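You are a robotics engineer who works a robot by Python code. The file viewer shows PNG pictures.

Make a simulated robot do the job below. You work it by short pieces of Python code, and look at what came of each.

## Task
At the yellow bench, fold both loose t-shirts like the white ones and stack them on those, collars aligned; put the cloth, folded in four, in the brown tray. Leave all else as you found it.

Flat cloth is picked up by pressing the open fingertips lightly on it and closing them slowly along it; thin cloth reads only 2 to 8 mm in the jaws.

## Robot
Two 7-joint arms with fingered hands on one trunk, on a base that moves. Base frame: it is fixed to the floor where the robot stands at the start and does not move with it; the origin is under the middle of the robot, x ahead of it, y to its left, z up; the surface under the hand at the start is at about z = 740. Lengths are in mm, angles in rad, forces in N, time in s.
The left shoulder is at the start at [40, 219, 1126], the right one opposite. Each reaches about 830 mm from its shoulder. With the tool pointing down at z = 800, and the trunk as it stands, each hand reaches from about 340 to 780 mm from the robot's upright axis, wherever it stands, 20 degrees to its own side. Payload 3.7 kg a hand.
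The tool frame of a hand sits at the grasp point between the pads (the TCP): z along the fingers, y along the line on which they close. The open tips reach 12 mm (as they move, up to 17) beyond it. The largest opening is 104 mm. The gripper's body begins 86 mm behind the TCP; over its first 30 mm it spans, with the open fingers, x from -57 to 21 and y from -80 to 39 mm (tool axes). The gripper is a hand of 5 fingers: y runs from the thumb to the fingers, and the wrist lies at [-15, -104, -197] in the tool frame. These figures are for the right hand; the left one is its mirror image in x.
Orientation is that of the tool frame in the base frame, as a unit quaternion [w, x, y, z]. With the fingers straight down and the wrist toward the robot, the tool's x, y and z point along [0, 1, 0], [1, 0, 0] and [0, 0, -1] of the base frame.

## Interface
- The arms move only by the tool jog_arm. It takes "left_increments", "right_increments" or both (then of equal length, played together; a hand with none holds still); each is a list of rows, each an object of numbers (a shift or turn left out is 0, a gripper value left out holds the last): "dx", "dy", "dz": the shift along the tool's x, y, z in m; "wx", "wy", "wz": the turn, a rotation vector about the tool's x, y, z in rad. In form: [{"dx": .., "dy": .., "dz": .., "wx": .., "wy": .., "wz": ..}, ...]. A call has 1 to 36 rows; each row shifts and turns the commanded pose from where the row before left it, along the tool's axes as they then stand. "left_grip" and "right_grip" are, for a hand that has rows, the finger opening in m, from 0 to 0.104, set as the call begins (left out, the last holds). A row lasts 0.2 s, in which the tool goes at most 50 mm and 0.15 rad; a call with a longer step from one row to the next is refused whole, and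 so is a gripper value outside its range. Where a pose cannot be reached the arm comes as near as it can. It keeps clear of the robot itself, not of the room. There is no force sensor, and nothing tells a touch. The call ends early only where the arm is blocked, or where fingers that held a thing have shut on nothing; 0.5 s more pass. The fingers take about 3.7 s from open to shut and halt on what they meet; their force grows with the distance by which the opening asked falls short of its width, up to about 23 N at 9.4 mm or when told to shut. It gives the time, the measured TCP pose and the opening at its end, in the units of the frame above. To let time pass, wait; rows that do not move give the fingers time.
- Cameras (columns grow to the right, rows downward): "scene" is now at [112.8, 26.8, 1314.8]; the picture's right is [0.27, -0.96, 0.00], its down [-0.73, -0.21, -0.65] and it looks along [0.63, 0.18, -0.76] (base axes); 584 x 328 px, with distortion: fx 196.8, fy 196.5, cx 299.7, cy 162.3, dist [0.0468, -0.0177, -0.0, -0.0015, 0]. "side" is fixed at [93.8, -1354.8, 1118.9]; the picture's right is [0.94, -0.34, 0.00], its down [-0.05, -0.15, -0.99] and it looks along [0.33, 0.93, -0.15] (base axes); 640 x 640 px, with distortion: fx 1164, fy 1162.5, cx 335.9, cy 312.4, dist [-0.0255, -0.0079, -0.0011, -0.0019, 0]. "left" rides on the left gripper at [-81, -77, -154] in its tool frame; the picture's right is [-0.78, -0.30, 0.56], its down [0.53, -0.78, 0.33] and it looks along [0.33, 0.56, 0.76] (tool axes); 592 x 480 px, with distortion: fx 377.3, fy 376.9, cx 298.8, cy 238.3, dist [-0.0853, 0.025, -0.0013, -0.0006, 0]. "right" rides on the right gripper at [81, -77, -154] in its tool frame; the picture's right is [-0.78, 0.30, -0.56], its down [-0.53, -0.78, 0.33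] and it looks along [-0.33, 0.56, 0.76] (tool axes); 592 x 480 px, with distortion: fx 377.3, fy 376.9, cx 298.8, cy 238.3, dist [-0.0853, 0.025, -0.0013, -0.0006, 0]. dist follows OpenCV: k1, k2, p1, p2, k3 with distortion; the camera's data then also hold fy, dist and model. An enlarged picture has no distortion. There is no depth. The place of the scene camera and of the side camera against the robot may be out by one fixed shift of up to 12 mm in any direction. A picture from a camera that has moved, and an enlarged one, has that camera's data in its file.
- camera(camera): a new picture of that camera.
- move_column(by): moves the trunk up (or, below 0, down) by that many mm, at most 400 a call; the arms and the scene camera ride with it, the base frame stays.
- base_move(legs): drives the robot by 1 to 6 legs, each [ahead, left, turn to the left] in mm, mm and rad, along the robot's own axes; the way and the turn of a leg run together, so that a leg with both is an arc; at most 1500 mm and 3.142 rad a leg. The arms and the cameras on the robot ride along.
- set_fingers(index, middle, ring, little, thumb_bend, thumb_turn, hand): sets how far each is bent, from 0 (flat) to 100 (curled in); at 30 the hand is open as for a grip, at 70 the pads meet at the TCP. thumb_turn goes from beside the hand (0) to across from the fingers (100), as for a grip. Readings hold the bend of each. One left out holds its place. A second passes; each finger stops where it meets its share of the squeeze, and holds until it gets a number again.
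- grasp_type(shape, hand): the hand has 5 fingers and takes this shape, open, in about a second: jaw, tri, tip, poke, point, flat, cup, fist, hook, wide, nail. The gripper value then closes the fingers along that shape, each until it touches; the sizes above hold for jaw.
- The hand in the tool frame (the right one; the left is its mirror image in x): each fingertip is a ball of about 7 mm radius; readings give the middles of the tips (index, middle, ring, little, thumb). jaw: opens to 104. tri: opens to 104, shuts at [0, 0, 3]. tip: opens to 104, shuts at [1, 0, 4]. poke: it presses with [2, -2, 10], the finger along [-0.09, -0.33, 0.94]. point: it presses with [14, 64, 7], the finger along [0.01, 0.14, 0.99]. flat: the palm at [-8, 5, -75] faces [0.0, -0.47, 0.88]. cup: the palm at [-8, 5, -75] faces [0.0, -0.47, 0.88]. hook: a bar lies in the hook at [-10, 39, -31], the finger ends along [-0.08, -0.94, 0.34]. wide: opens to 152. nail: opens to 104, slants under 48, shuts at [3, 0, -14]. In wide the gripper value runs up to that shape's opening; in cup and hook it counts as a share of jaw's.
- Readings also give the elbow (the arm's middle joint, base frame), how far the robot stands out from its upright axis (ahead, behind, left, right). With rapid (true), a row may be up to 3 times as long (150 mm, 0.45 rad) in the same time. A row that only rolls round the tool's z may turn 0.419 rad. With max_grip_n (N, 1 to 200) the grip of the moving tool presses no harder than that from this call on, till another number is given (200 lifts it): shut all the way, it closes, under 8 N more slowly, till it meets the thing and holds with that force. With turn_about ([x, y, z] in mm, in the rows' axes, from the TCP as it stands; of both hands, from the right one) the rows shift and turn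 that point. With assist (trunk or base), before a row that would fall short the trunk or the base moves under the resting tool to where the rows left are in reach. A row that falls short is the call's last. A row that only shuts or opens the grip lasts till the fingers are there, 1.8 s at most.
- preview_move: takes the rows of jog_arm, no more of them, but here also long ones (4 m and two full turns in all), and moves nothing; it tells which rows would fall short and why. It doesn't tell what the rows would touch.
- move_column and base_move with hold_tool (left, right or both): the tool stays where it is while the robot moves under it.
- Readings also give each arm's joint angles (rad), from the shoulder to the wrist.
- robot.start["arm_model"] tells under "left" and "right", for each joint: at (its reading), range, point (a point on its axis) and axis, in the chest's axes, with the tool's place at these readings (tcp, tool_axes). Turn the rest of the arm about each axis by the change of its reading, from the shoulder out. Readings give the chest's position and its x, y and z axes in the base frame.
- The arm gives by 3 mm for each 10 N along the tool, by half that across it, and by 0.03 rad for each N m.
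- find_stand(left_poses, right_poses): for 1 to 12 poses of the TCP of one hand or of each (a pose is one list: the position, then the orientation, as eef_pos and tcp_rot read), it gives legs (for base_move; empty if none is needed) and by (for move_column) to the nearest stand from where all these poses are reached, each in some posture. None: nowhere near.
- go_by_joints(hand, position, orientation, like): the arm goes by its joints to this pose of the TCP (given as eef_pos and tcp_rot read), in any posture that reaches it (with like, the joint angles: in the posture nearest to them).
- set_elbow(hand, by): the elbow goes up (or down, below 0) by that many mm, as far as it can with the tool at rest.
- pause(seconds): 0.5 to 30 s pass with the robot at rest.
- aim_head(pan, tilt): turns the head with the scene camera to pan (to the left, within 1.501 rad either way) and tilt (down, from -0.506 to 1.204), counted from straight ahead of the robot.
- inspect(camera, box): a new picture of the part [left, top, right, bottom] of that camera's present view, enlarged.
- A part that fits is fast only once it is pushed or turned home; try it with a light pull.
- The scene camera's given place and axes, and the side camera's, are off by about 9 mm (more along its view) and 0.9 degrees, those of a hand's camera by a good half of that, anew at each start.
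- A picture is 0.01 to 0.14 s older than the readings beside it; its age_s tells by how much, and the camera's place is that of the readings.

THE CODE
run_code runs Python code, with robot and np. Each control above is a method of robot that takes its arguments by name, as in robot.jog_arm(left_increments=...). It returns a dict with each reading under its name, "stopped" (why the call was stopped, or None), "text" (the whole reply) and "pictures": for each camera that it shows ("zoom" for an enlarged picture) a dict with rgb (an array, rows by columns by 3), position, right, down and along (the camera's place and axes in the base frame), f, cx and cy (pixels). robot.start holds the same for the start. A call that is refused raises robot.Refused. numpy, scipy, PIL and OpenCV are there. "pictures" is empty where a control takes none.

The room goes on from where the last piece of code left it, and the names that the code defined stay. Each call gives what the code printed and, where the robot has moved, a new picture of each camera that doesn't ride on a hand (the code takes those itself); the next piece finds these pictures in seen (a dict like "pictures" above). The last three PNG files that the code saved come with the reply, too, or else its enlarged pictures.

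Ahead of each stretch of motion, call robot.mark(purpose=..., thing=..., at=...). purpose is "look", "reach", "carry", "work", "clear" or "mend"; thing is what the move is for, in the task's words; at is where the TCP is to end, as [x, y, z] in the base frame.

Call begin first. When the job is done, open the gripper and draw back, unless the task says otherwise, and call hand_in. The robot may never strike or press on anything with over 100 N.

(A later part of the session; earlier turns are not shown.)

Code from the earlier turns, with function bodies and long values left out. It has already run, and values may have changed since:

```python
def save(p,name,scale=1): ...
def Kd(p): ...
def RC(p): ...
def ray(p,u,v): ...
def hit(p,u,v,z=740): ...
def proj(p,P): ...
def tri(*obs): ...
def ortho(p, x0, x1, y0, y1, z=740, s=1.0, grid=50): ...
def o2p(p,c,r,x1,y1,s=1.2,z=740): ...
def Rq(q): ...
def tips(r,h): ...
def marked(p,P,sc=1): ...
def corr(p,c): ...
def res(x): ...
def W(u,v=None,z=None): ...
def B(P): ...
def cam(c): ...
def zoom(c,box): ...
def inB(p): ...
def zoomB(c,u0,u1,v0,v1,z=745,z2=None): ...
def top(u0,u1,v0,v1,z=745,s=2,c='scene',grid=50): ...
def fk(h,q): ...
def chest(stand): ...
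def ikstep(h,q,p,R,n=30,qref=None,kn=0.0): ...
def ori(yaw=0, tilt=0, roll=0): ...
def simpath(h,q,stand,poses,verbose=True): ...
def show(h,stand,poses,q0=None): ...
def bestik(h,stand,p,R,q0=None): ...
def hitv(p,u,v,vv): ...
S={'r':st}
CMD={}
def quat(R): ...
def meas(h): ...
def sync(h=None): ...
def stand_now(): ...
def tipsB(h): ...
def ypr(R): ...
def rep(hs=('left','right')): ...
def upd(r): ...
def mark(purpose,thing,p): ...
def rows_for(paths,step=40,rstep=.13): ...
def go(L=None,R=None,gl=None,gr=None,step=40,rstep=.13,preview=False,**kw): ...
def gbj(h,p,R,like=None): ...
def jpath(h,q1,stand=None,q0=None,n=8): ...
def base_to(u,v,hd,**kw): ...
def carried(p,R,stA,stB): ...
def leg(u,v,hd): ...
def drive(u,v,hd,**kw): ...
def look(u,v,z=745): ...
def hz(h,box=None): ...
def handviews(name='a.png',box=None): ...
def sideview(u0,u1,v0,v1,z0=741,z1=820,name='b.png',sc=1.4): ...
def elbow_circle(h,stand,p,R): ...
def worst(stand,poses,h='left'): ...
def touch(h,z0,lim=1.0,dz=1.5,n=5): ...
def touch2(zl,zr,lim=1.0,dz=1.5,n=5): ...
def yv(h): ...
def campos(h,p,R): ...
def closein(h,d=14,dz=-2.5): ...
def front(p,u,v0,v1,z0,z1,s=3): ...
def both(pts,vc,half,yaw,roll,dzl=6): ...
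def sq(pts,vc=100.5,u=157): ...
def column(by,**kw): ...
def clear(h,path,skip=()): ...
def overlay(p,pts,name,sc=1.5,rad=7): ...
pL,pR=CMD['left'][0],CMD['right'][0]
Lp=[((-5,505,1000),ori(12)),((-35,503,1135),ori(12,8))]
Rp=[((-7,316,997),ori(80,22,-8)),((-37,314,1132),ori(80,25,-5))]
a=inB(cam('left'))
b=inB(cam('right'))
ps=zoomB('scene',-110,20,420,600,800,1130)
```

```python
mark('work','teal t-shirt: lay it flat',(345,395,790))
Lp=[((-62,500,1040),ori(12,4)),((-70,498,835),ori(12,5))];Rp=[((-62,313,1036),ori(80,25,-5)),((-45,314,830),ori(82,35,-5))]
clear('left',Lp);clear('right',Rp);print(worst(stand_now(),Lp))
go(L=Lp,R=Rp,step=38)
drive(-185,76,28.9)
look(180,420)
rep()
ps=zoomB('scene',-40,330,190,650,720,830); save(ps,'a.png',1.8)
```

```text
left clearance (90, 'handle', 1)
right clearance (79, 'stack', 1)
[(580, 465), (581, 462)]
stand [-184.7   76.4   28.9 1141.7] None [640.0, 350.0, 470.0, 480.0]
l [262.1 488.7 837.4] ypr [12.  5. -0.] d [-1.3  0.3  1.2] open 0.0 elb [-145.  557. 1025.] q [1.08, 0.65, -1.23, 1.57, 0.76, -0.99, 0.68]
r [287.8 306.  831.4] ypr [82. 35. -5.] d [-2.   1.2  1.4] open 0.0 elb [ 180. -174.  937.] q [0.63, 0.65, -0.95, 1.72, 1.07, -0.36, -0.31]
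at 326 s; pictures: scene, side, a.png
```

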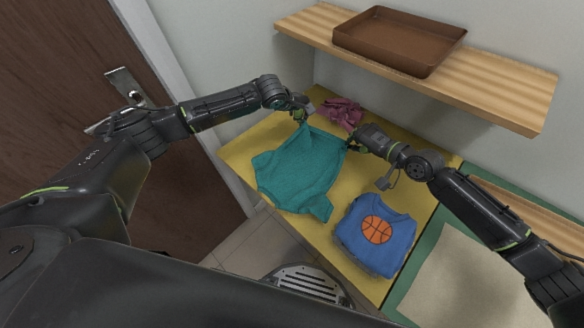

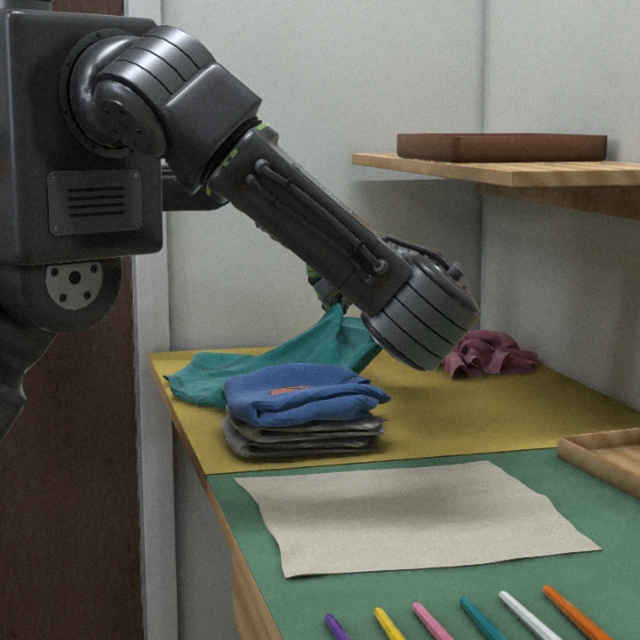

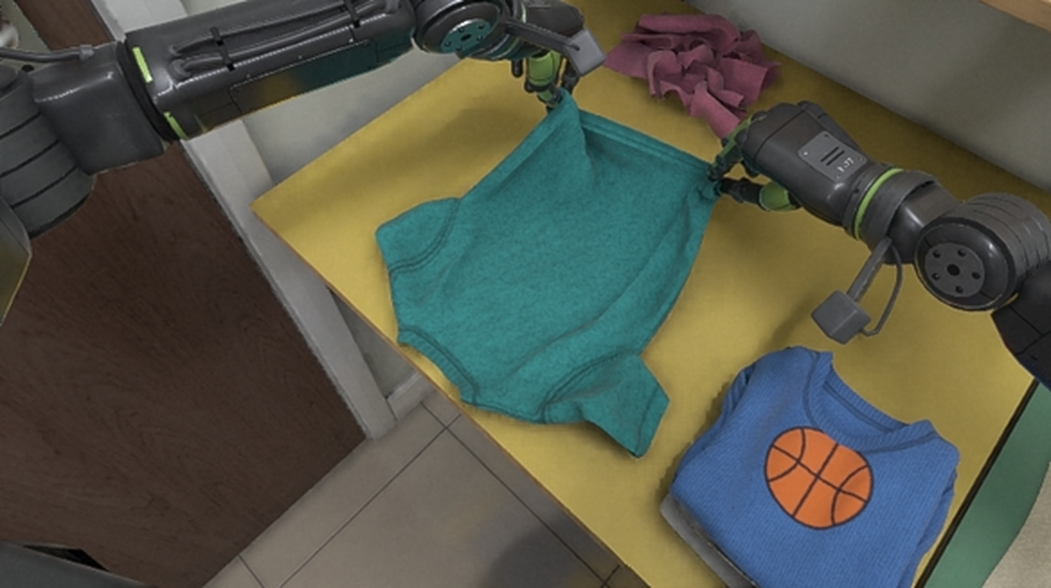

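```python
Lp=[((290,492,800),ori(8,3)),((302,494,772),ori(5,0))];Rp=[((322,306,795),ori(85,35,-3)),((338,306,764),ori(88,35,0))]
clear('left',Lp);clear('right',Rp);print(worst(stand_now(),Lp),worst(stand_now(),Rp,'right'))
go(L=Lp,R=Rp,step=16)
rep()
ps=zoomB('scene',-20,390,190,650,740,790); save(ps,'a.png',1.8)
save(ortho(ps,-20,400,180,660,z=748,s=2),'b.png')
a,b=handviews('c.png')
```

```text
left clearance (46, 'bench', 1)
right clearance (-2, 'stack', 1)
[(552, 505), (534, 535)] [(180, 484), (155, 524)]
l [300.9 494.  773.2] ypr [ 5.  0. -0.] d [-1.1  0.   1.2] open 0.0 elb [ -98.  524. 1011.] q [1.08, 0.47, -1.27, 1.17, 0.96, -0.83, 0.32]
r [335.9 308.1 766.2] ypr [88. 35. -0.] d [-2.1  2.1  2.2] open 0.0 elb [ 174. -129.  920.] q [0.64, 0.49, -0.85, 1.24, 1.96, -0.55, -1.31]
at 327 s; pictures: scene, side, a.png, b.png, c.png
```

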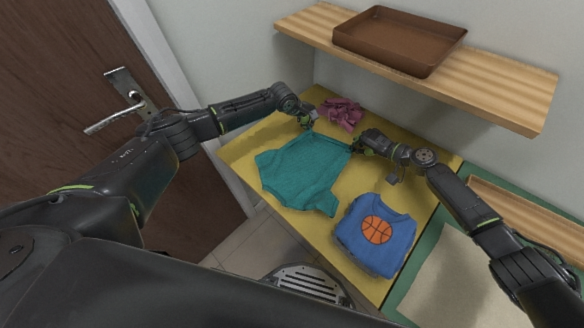

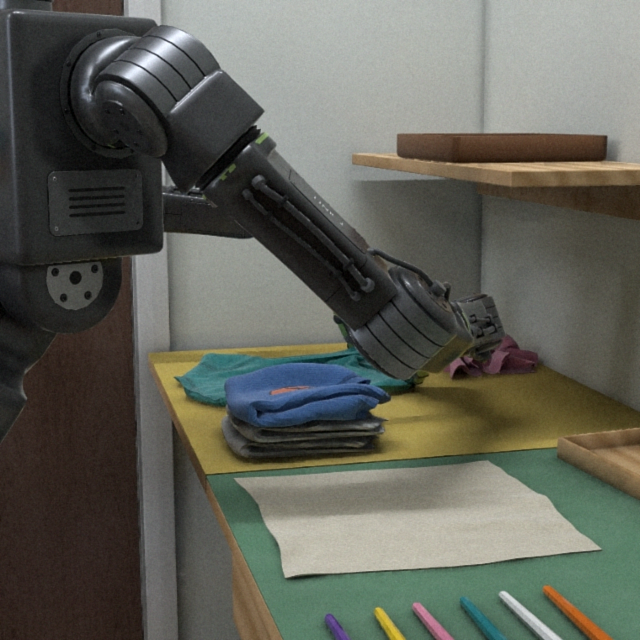

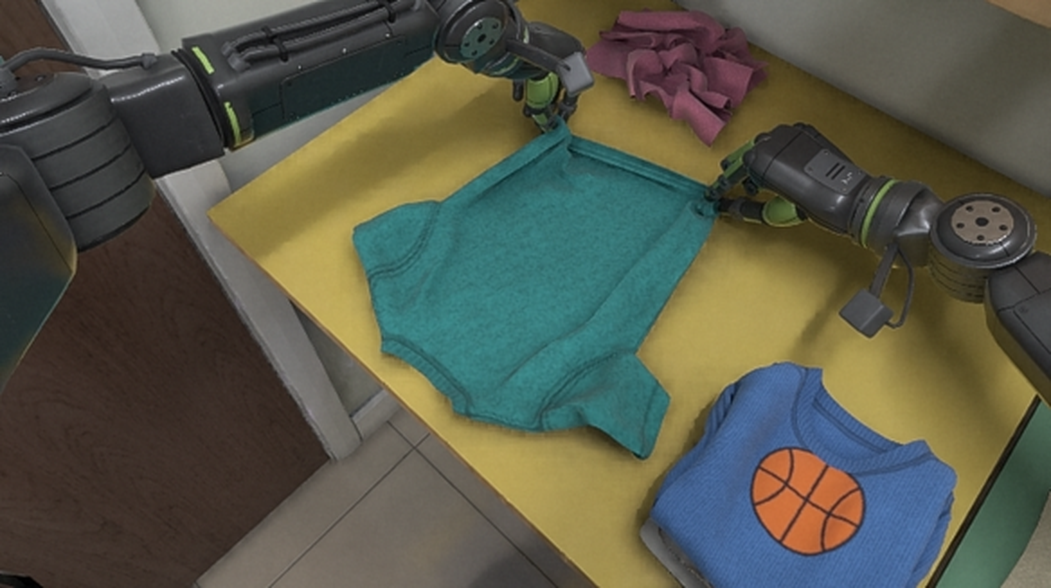

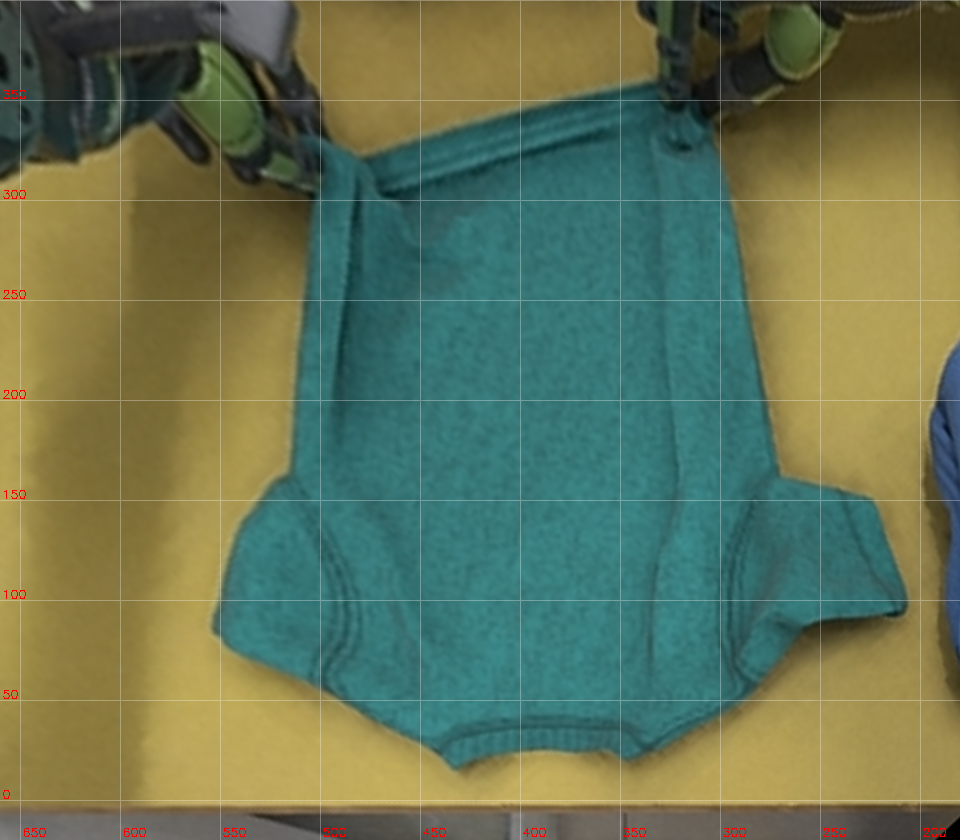

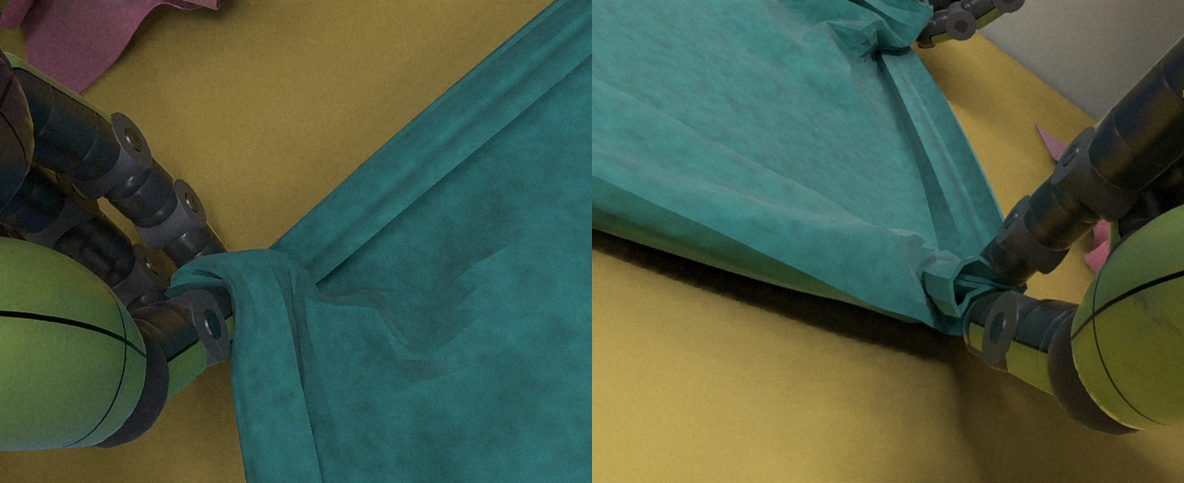

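```python
mark('work','teal t-shirt: flatten the left hem corner',(305,510,810))
go(L=[((303,496,766),)],step=8)
go(L=[((303,496,766),)],gl=36)
go(L=[((306,502,790),),((305,512,822),)],step=18)
rep()
a=hz('left');save(a,'a.png',1.6)
ps=zoomB('scene',240,380,420,550,740,790); save(ps,'b.png',1.8)
```

```text
l [303.3 512.7 822.5] ypr [ 5.  0. -0.] d [-1.7  0.7  0.5] open 36.6 elb [ -97.  536. 1037.] q [1.18, 0.5, -1.26, 1.19, 1.05, -0.91, 0.26]
r [336.5 306.6 764.6] ypr [88. 35. -0.] d [-1.5  0.6  0.6] open 0.0 elb [ 174. -129.  920.] q [0.64, 0.5, -0.85, 1.24, 1.96, -0.55, -1.3]
at 331 s; pictures: scene, side, a.png, b.png
```

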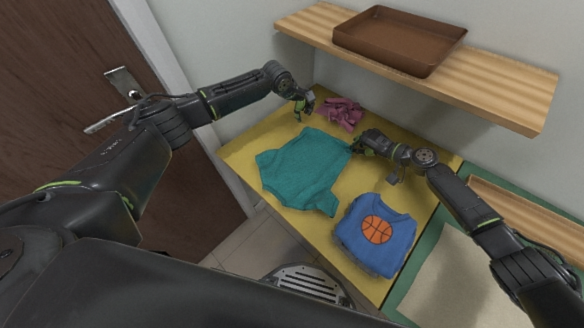

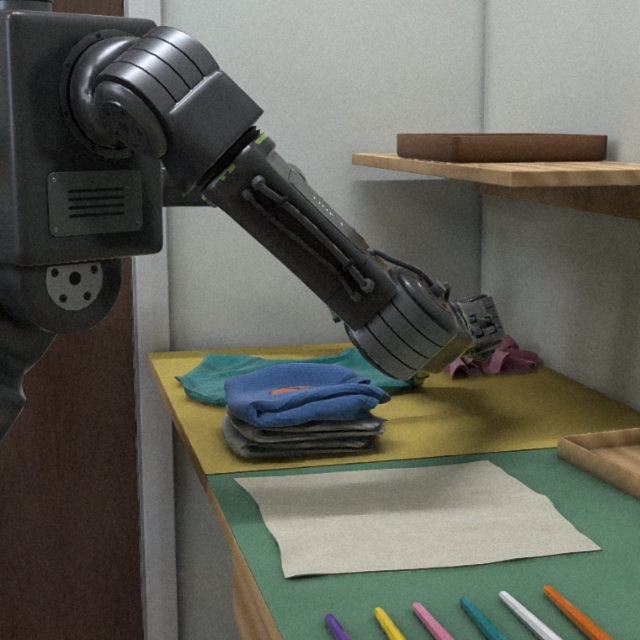

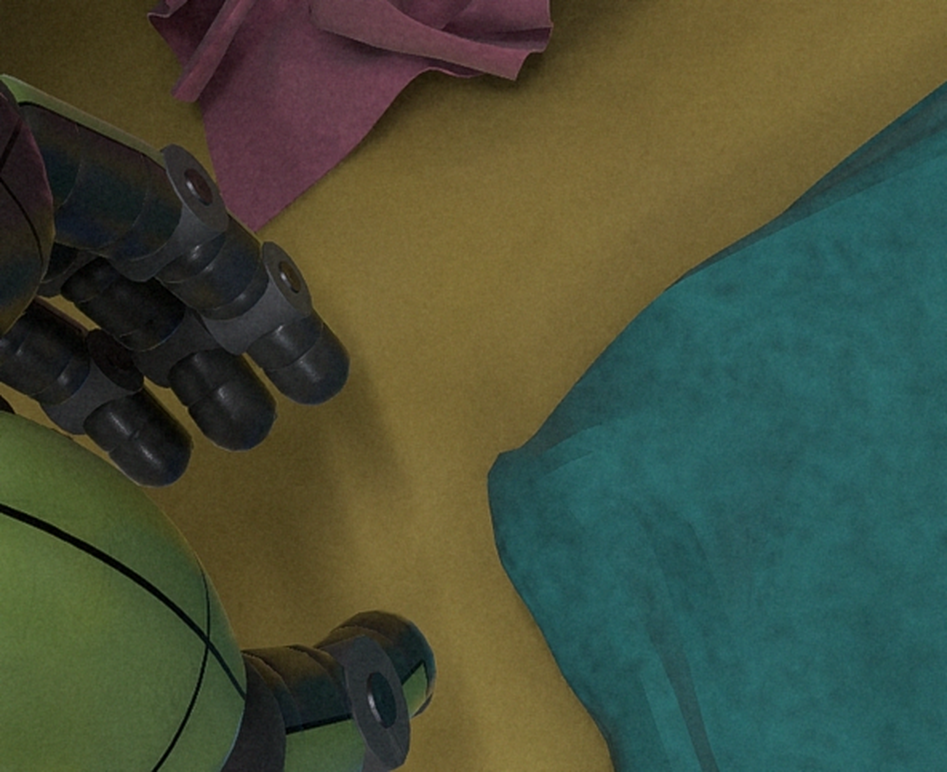

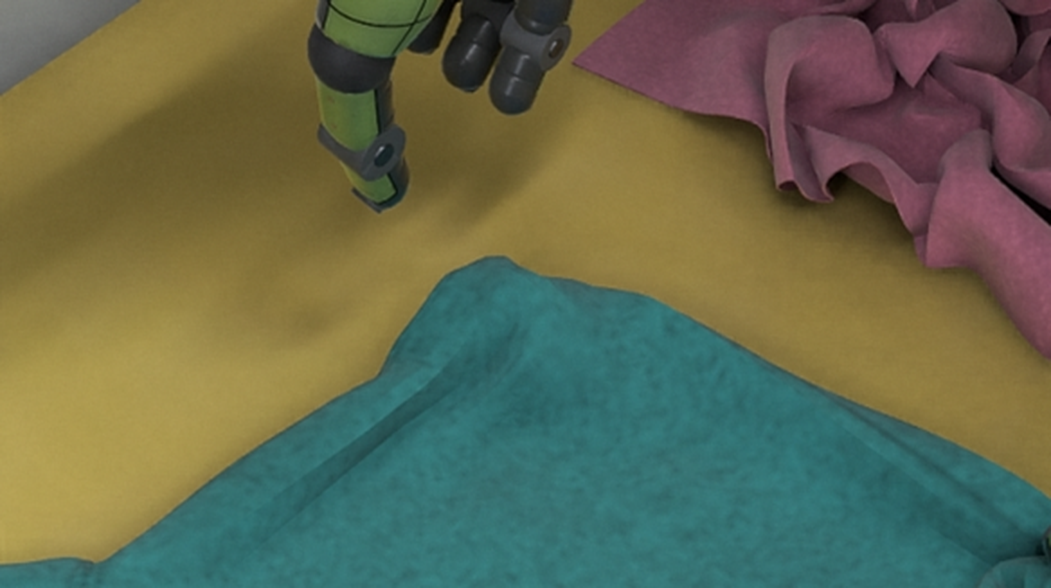

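```python
b=zoomB('right',270,370,330,520,741,785);save(b,'a.png',1.6)
ps=zoomB('scene',200,380,280,540,740,790)
save(np.hstack([ortho(ps,180,400,270,550,z=752,s=2.5,grid=20),ortho(inB(cam('left')),180,400,270,550,z=752,s=2.5,grid=20)]),'b.png')
pv=sideview(220,380,430,520,741,800,name='c.png')
```

```text
at 331 s; pictures: a.png, b.png, c.png
```

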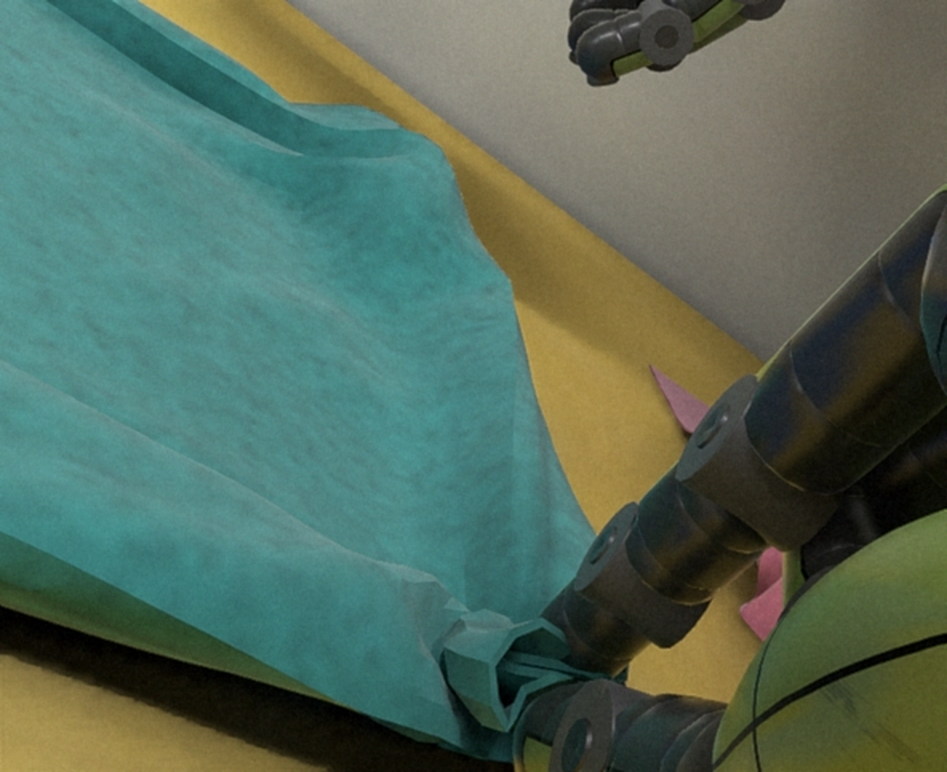

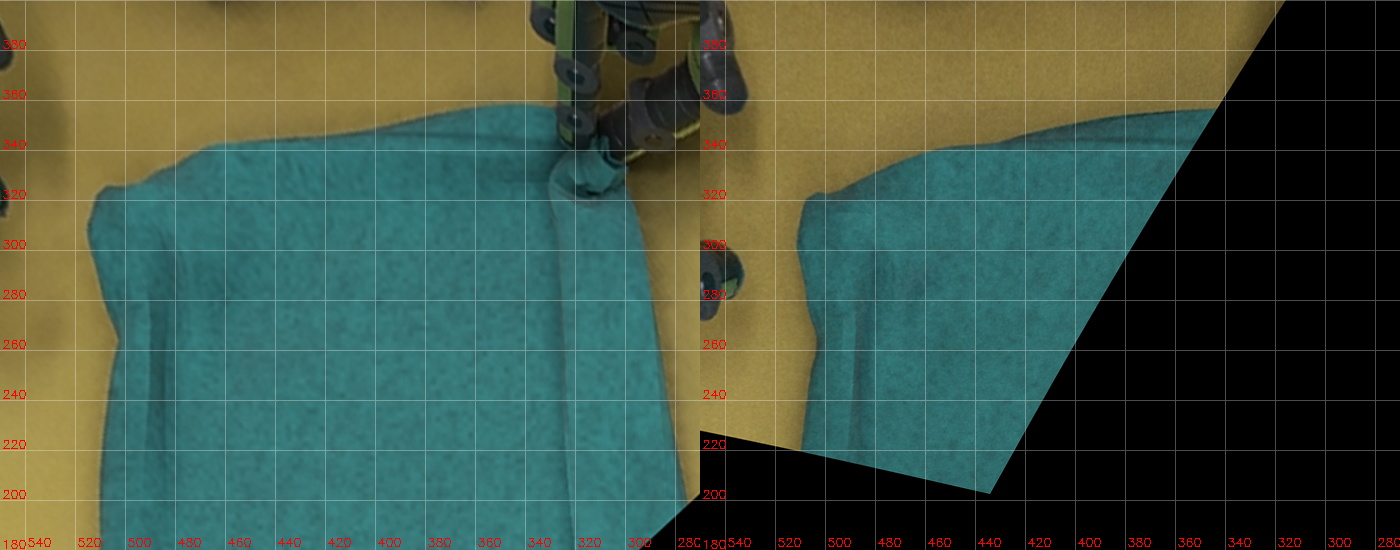

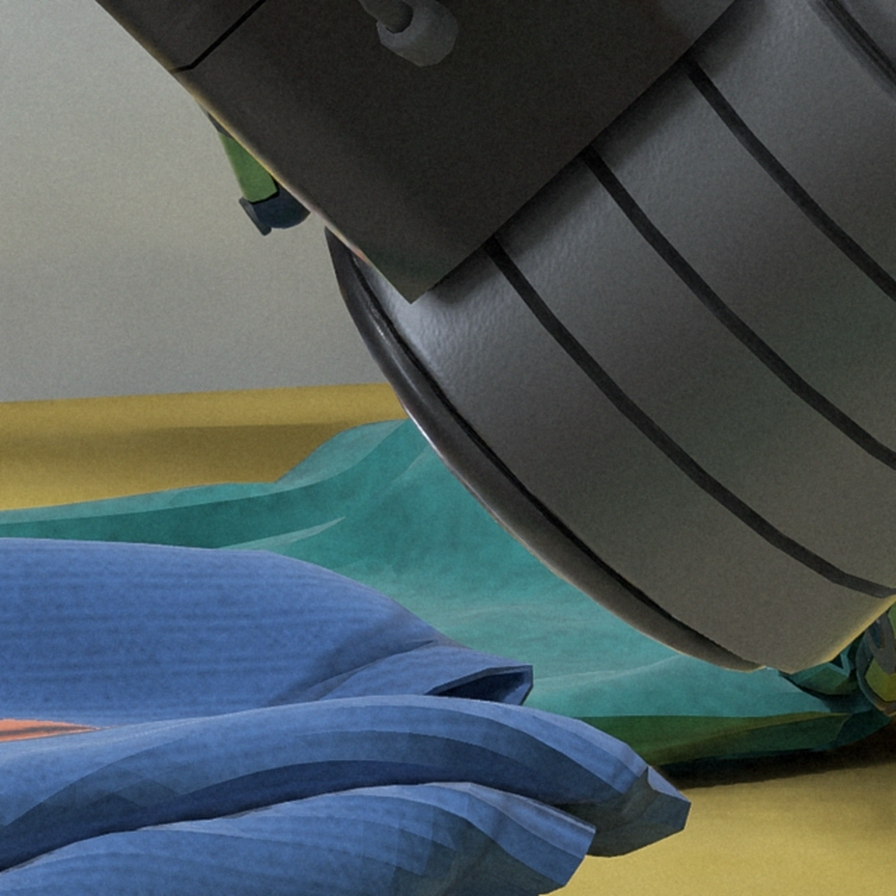

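```python
mark('work','teal t-shirt: flatten the right hem corner',(340,285,815))
Rp=[((345,298,763),ori(90,25,8))]
print(worst(stand_now(),Rp,'right'));clear('right',Rp)
go(R=Rp,step=8)
go(R=[((346,296,763),)],gr=30,step=1)
Rp=[((348,288,790),ori(90,12,0)),((335,283,822),ori(90,0,-5))]
assert clear('right',Rp)>10
go(R=Rp,step=18)
rep()
b=hz('right');save(b,'a.png',1.6)
ps=zoomB('scene',-20,390,190,650,740,790)
save(ortho(ps,-20,400,180,600,z=748,s=2),'b.png')
```

```text
[(148, 540)]
right clearance (6, 'stack', 0)
right clearance (-35, 'shelf', 1)
Traceback (most recent call last):
  File "code123", line 8, in <module>
    assert clear('right',Rp)>10
           ^^^^^^^^^^^^^^^^^^^^
AssertionError
at 333 s; pictures: scene, side
```

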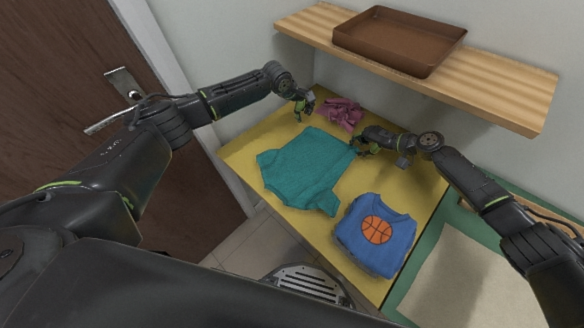

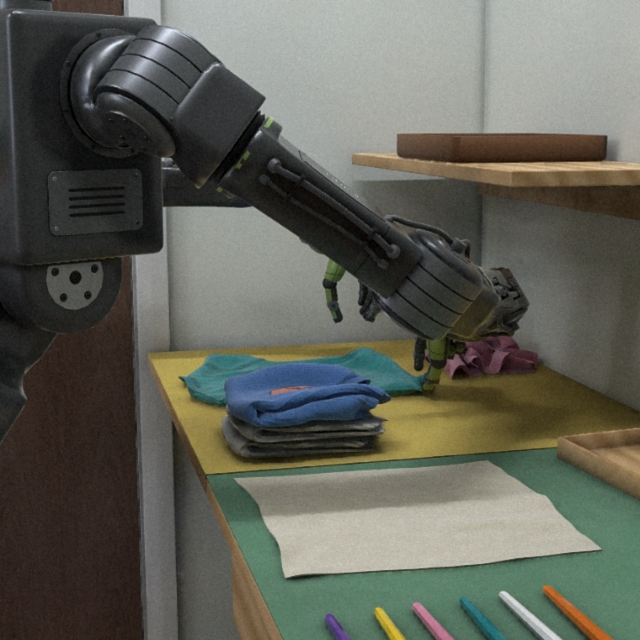

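```python
Rp=[((346,290,782),ori(90,20,4)),((338,280,800),ori(90,15,-5))]
assert clear('right',Rp)>10
go(R=Rp,step=15)
rep()
b=hz('right');save(b,'a.png',1.6)
ps=zoomB('scene',-20,390,190,650,740,790)
save(ortho(ps,-20,400,180,600,z=748,s=2),'b.png')
```

```text
right clearance (18, 'shelf', 1)
l [303.3 512.6 822.3] ypr [ 5. -0.  0.] d [-1.7  0.6  0.3] open 36.6 elb [ -97.  536. 1037.] q [1.17, 0.5, -1.26, 1.19, 1.05, -0.91, 0.26]
r [336.6 281.  801.4] ypr [90. 15. -5.] d [-1.4  1.   1.4] open 30.6 elb [ 233. -145. 1007.] q [1.0, 0.66, -1.27, 1.48, 1.46, -0.58, -0.52]
at 335 s; pictures: scene, side, a.png, b.png
```

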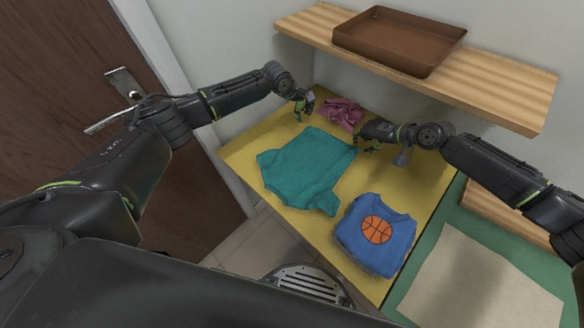

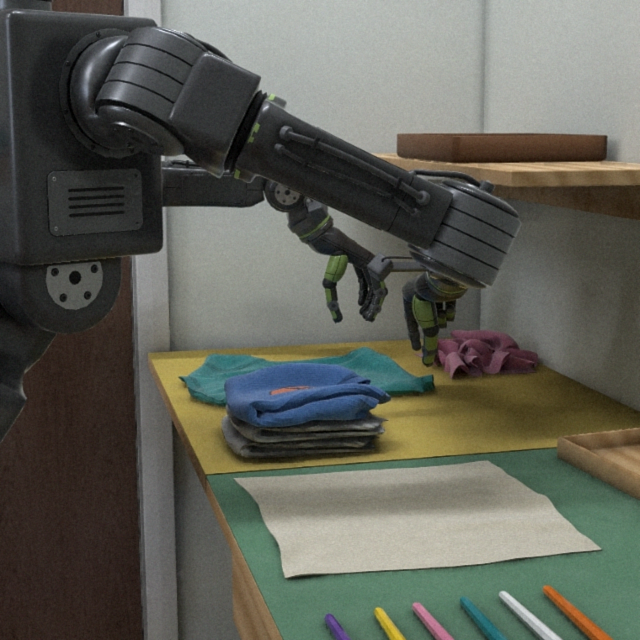

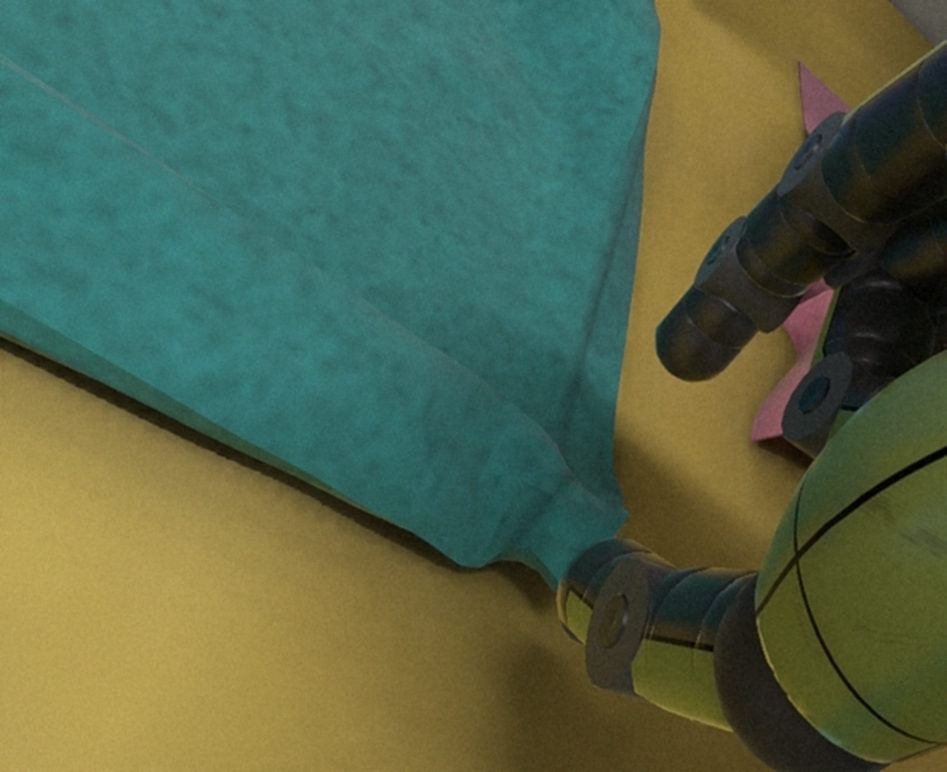

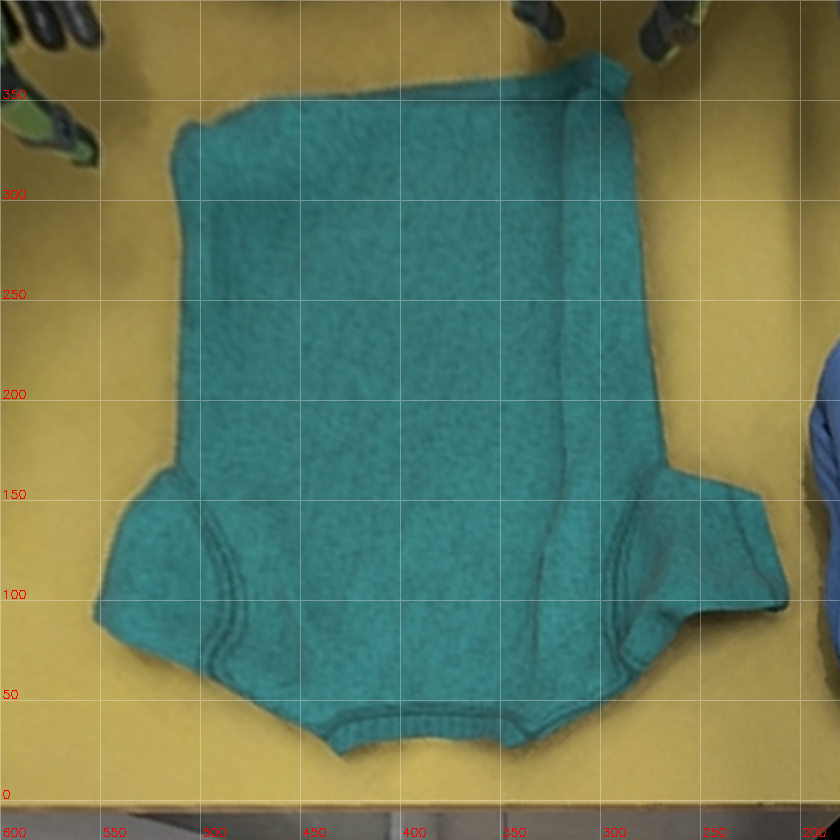

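```python
sync();rep()
pa=zoomB('scene',300,385,260,340,741,770); save(pa,'a.png',1.6)
pb=zoomB('scene',50,180,185,310,741,780); save(pb,'b.png',1.6)
pv=sideview(290,385,270,320,741,780,name='c.png')
```

```text
l [303.3 512.6 822.3] ypr [ 5. -0.  0.] d [0. 0. 0.] open 36.6 elb [ -97.  536. 1037.] q [1.17, 0.5, -1.26, 1.19, 1.05, -0.91, 0.26]
r [336.6 281.  801.4] ypr [90. 15. -5.] d [0. 0. 0.] open 30.6 elb [ 233. -145. 1007.] q [1.0, 0.66, -1.27, 1.48, 1.46, -0.58, -0.52]
at 335 s; pictures: a.png, b.png, c.png
```

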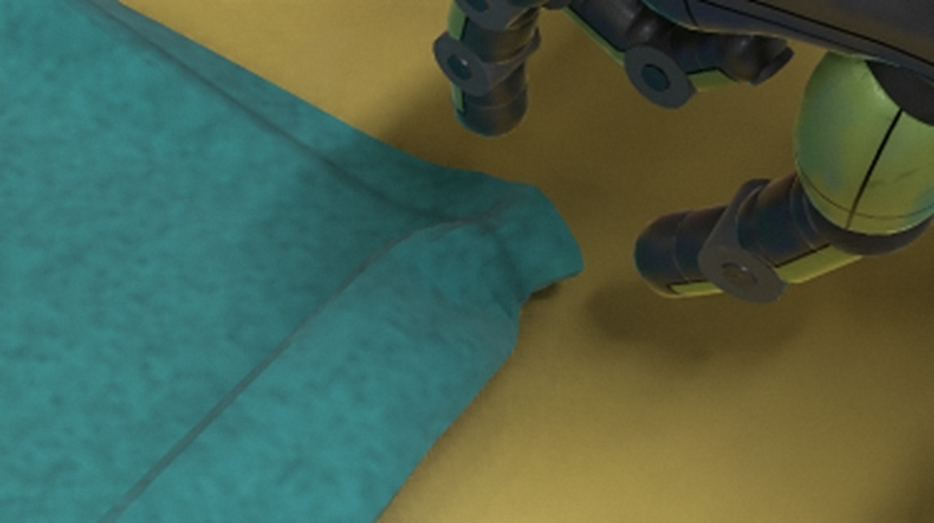

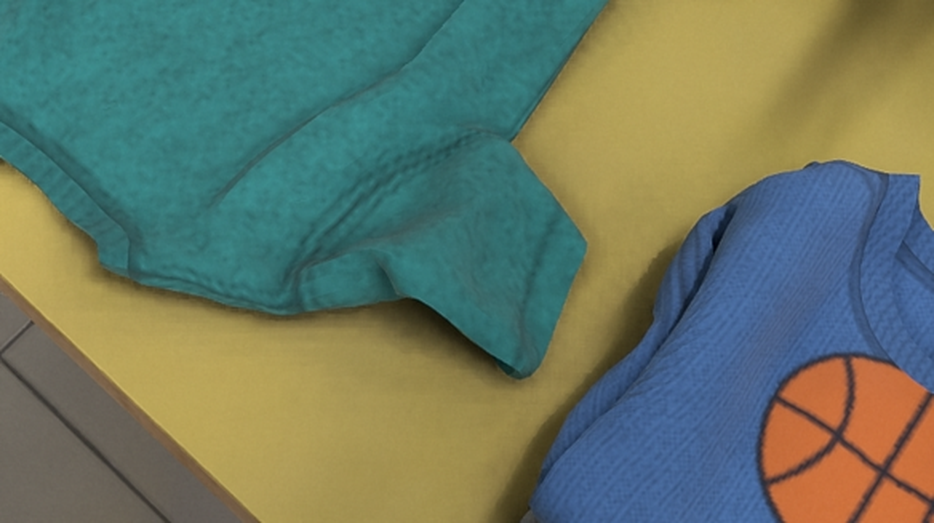

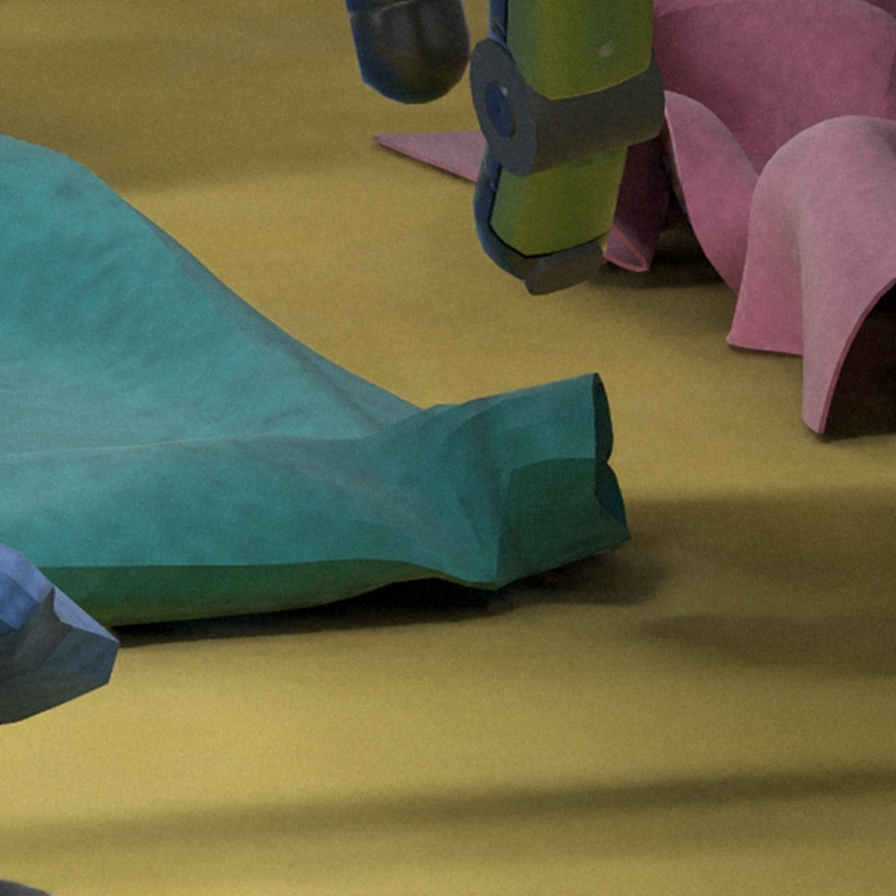

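```python
mark('reach','teal t-shirt right side',(333,288,775))
upd(robot.grasp_type(shape='jaw',hand='right'))
RL=ori(-80,4,0);RR_=ori(90,5,-12)
Lp=[((200,380,845),ori(-40,2,0)),((122,254,835),RL),((120,250,797),RL)]
Rp=[((335,284,798),ori(90,12,-10)),((333,287,790),ori(90,7,-12)),((333,288,782),RR_)]
assert clear('left',Lp,skip=('stack',))>10 and clear('right',Rp)>10
clear('left',Lp);print(worst(stand_now(),Lp))
go(L=Lp,R=Rp,preview=True)
go(L=Lp,R=Rp,gl=32,gr=28,step=[30,30,14])
rep();print(tipsB('left').round(1));print(tipsB('right').round(1))
a,b=handviews('a.png')
ps=zoomB('scene',50,180,170,310,741,840); save(ps,'b.png',1.6)
```

```text
left clearance (73, 'bench', 2)
right clearance (17, 'shelf', 0)
left clearance (8, 'stack', 2)
[(577, 437), (557, 405), (550, 415)]
14 rows: every row is in reach
l [120.9 248.8 798.3] ypr [-80.   4.   0.] d [ 0.9 -1.2  1.3] open 33.6 elb [-130.  534.  994.] q [1.0, 0.56, -1.34, 1.79, 1.61, -1.06, -0.87]
r [331.9 287.4 781.9] ypr [ 90.   5. -12.] d [-1.1 -0.6 -0.1] open 30.1 elb [ 238. -118. 1009.] q [1.05, 0.58, -1.35, 1.5, 1.09, -0.71, -0.23]
[[119.1 225.  795.9]
 [135.6 228.1 796.7]
 [151.3 230.2 799.9]
 [166.5 232.  812.6]
 [116.4 272.1 793.9]]
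[[326.8 308.2 778.4]
 [343.1 309.1 782.5]
 [358.  309.5 788.1]
 [371.5 309.8 804.2]
 [333.  265.8 778. ]]
at 339 s; pictures: scene, side, a.png, b.png
```

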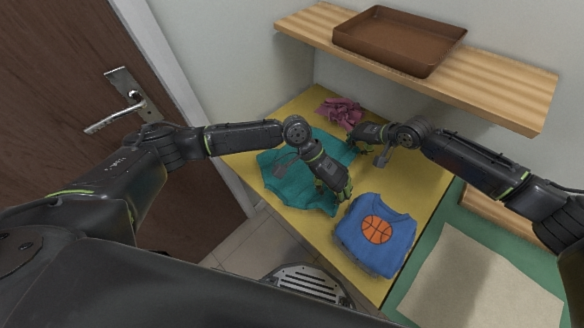

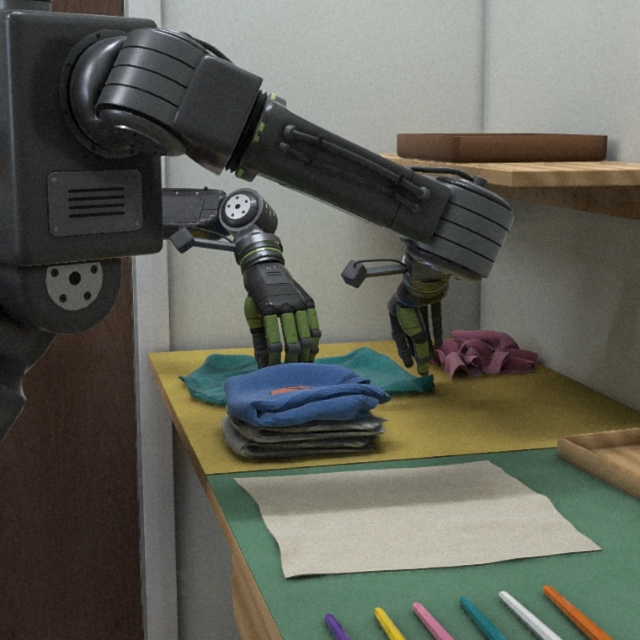

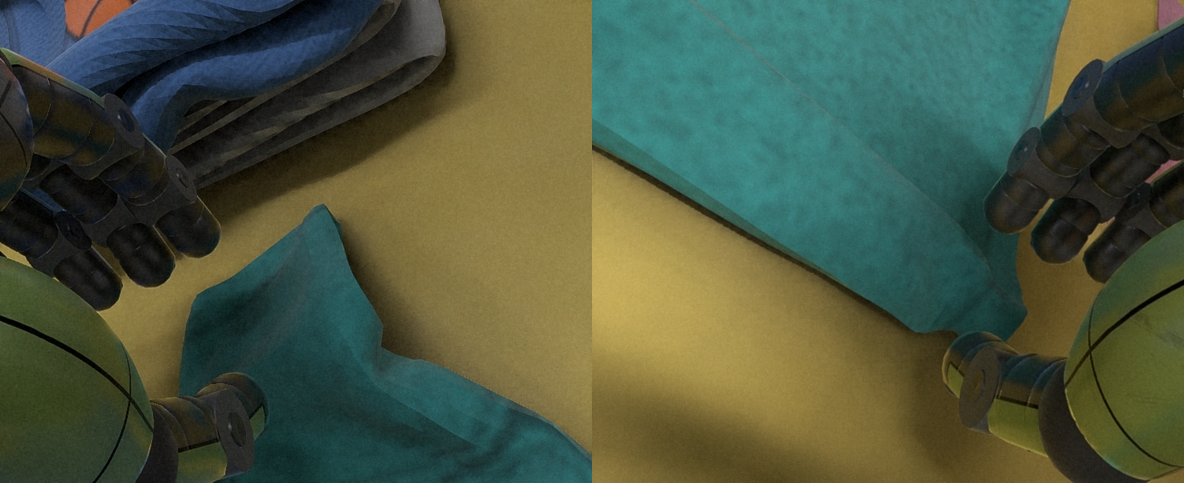

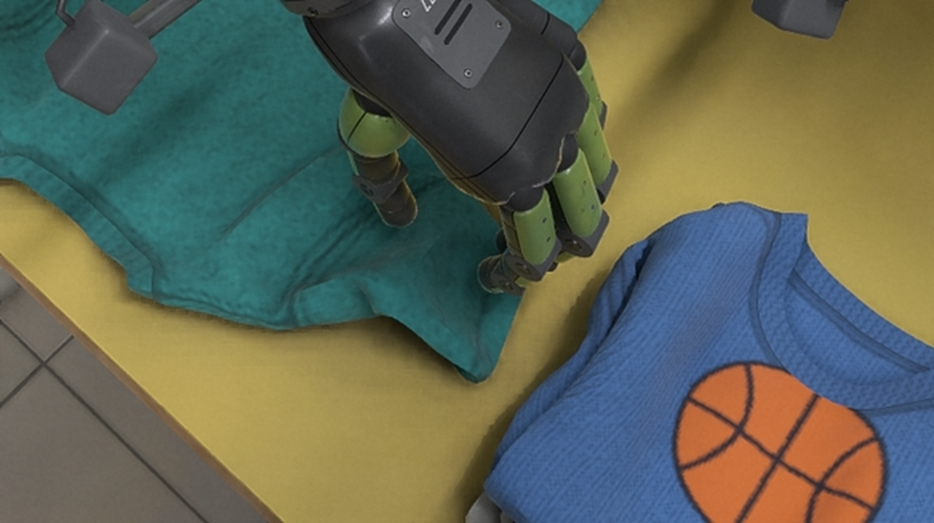

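```python
Lp=[((115,243,764),RL)];Rp=[((334,289,759),RR_)]
clear('left',Lp);clear('right',Rp)
go(L=Lp,R=Rp,step=14)
touch2(760,755,n=4)
rep();print(tipsB('left').round(1));print(tipsB('right').round(1))
a,b=handviews('a.png')
```

```text
left clearance (-3, 'stack', 0)
right clearance (26, 'shelf', 0)
left 760 760.7 0.2
right 755 754.5 0.0
left 758.5 759.2 0.2
right 753.5 753.8 0.8
left 757.0 758.5 1.0
right 752.0 753.1 1.6
left 755.5 758.6 2.6
l [116.7 242.2 758.6] ypr [-80.   4.   0.] d [ 1.7 -0.8  3.1] open 31.3 elb [-134.  524.  976.] q [0.93, 0.53, -1.37, 1.74, 1.56, -1.01, -0.92]
r [333.5 288.4 752.4] ypr [ 90.   5. -12.] d [-0.5 -0.6  0.4] open 30.6 elb [ 232. -111.  996.] q [1.01, 0.56, -1.36, 1.43, 1.09, -0.65, -0.27]
[[114.9 218.3 756.2]
 [131.4 221.5 757. ]
 [147.1 223.5 760.2]
 [162.4 225.4 772.9]
 [111.3 265.3 754. ]]
[[327.  310.  749. ]
 [344.8 310.2 753. ]
 [359.6 310.5 758.7]
 [373.2 310.7 774.7]
 [334.5 266.5 749.2]]
at 343 s; pictures: scene, side, a.png
```

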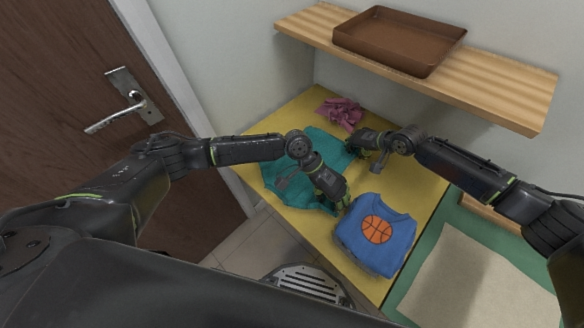

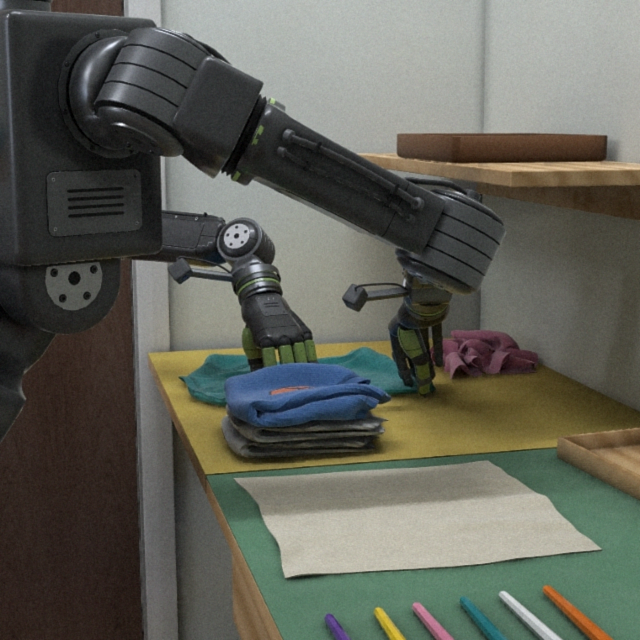

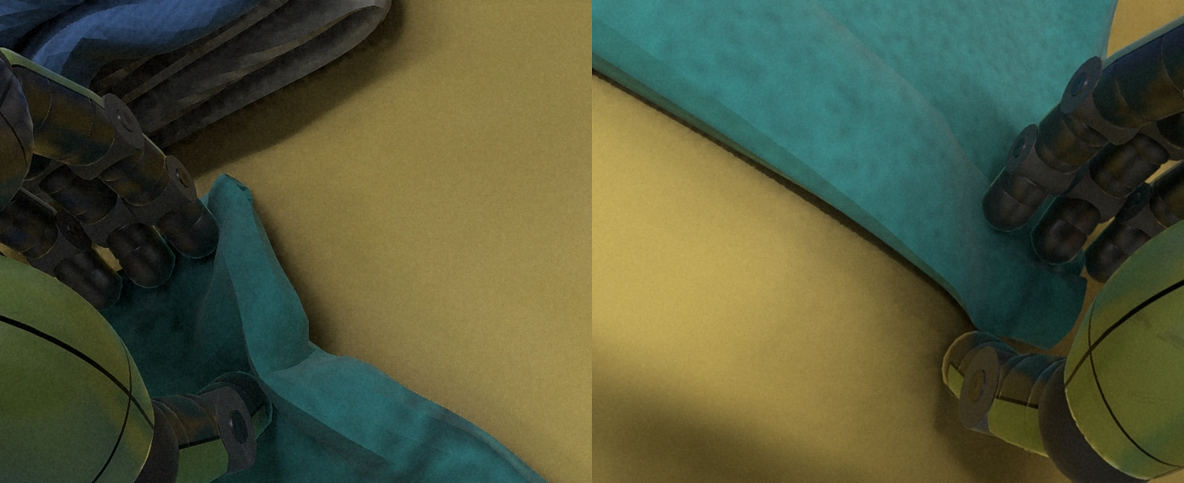

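```python
pL=closein('left',-6,-1.8);pR=closein('right',5,-0.8)
go(L=[(pL,)],R=[(pR,)],gl=0,gr=0,step=1.2,max_grip_n=12)
go(L=[(pL,)],R=[(pR,)],gl=0,gr=0)
mark('work','teal t-shirt: fold the right side in',(335,345,765))
go(L=[((114,268,795),ori(-84,4,0))],R=[((334,302,778),ori(90,3,-15))],step=14)
rep();print(S['r']['left_fingertips'],S['r']['right_fingertips'])
a,b=handviews('a.png')
ps=zoomB('scene',20,380,190,520,741,800); save(ps,'b.png',1.8)
```

```text
l [114.4 267.6 795.6] ypr [-84.   4.  -0.] d [ 0.4 -0.4  0.6] open 0.0 elb [-136.  539.  998.] q [1.0, 0.58, -1.34, 1.76, 1.68, -1.11, -1.0]
r [333.3 301.5 777.4] ypr [ 90.   3. -15.] d [-0.7 -0.5 -0.6] open 0.0 elb [ 237.  -99. 1006.] q [1.06, 0.52, -1.36, 1.47, 0.99, -0.75, -0.17]
[[-7.1, 5.1, 4.9], [10.8, 5.5, 4.1], [26.9, -0.4, 1.0], [43.2, 1.6, -12.0], [0.2, -7.3, 4.2]] [[5.7, 2.9, 4.4], [-11.9, 1.7, 5.3], [-26.5, -0.6, 0.6], [-43.6, 2.7, -12.1], [-0.9, -7.1, 3.7]]
at 347 s; pictures: scene, side, a.png, b.png
```

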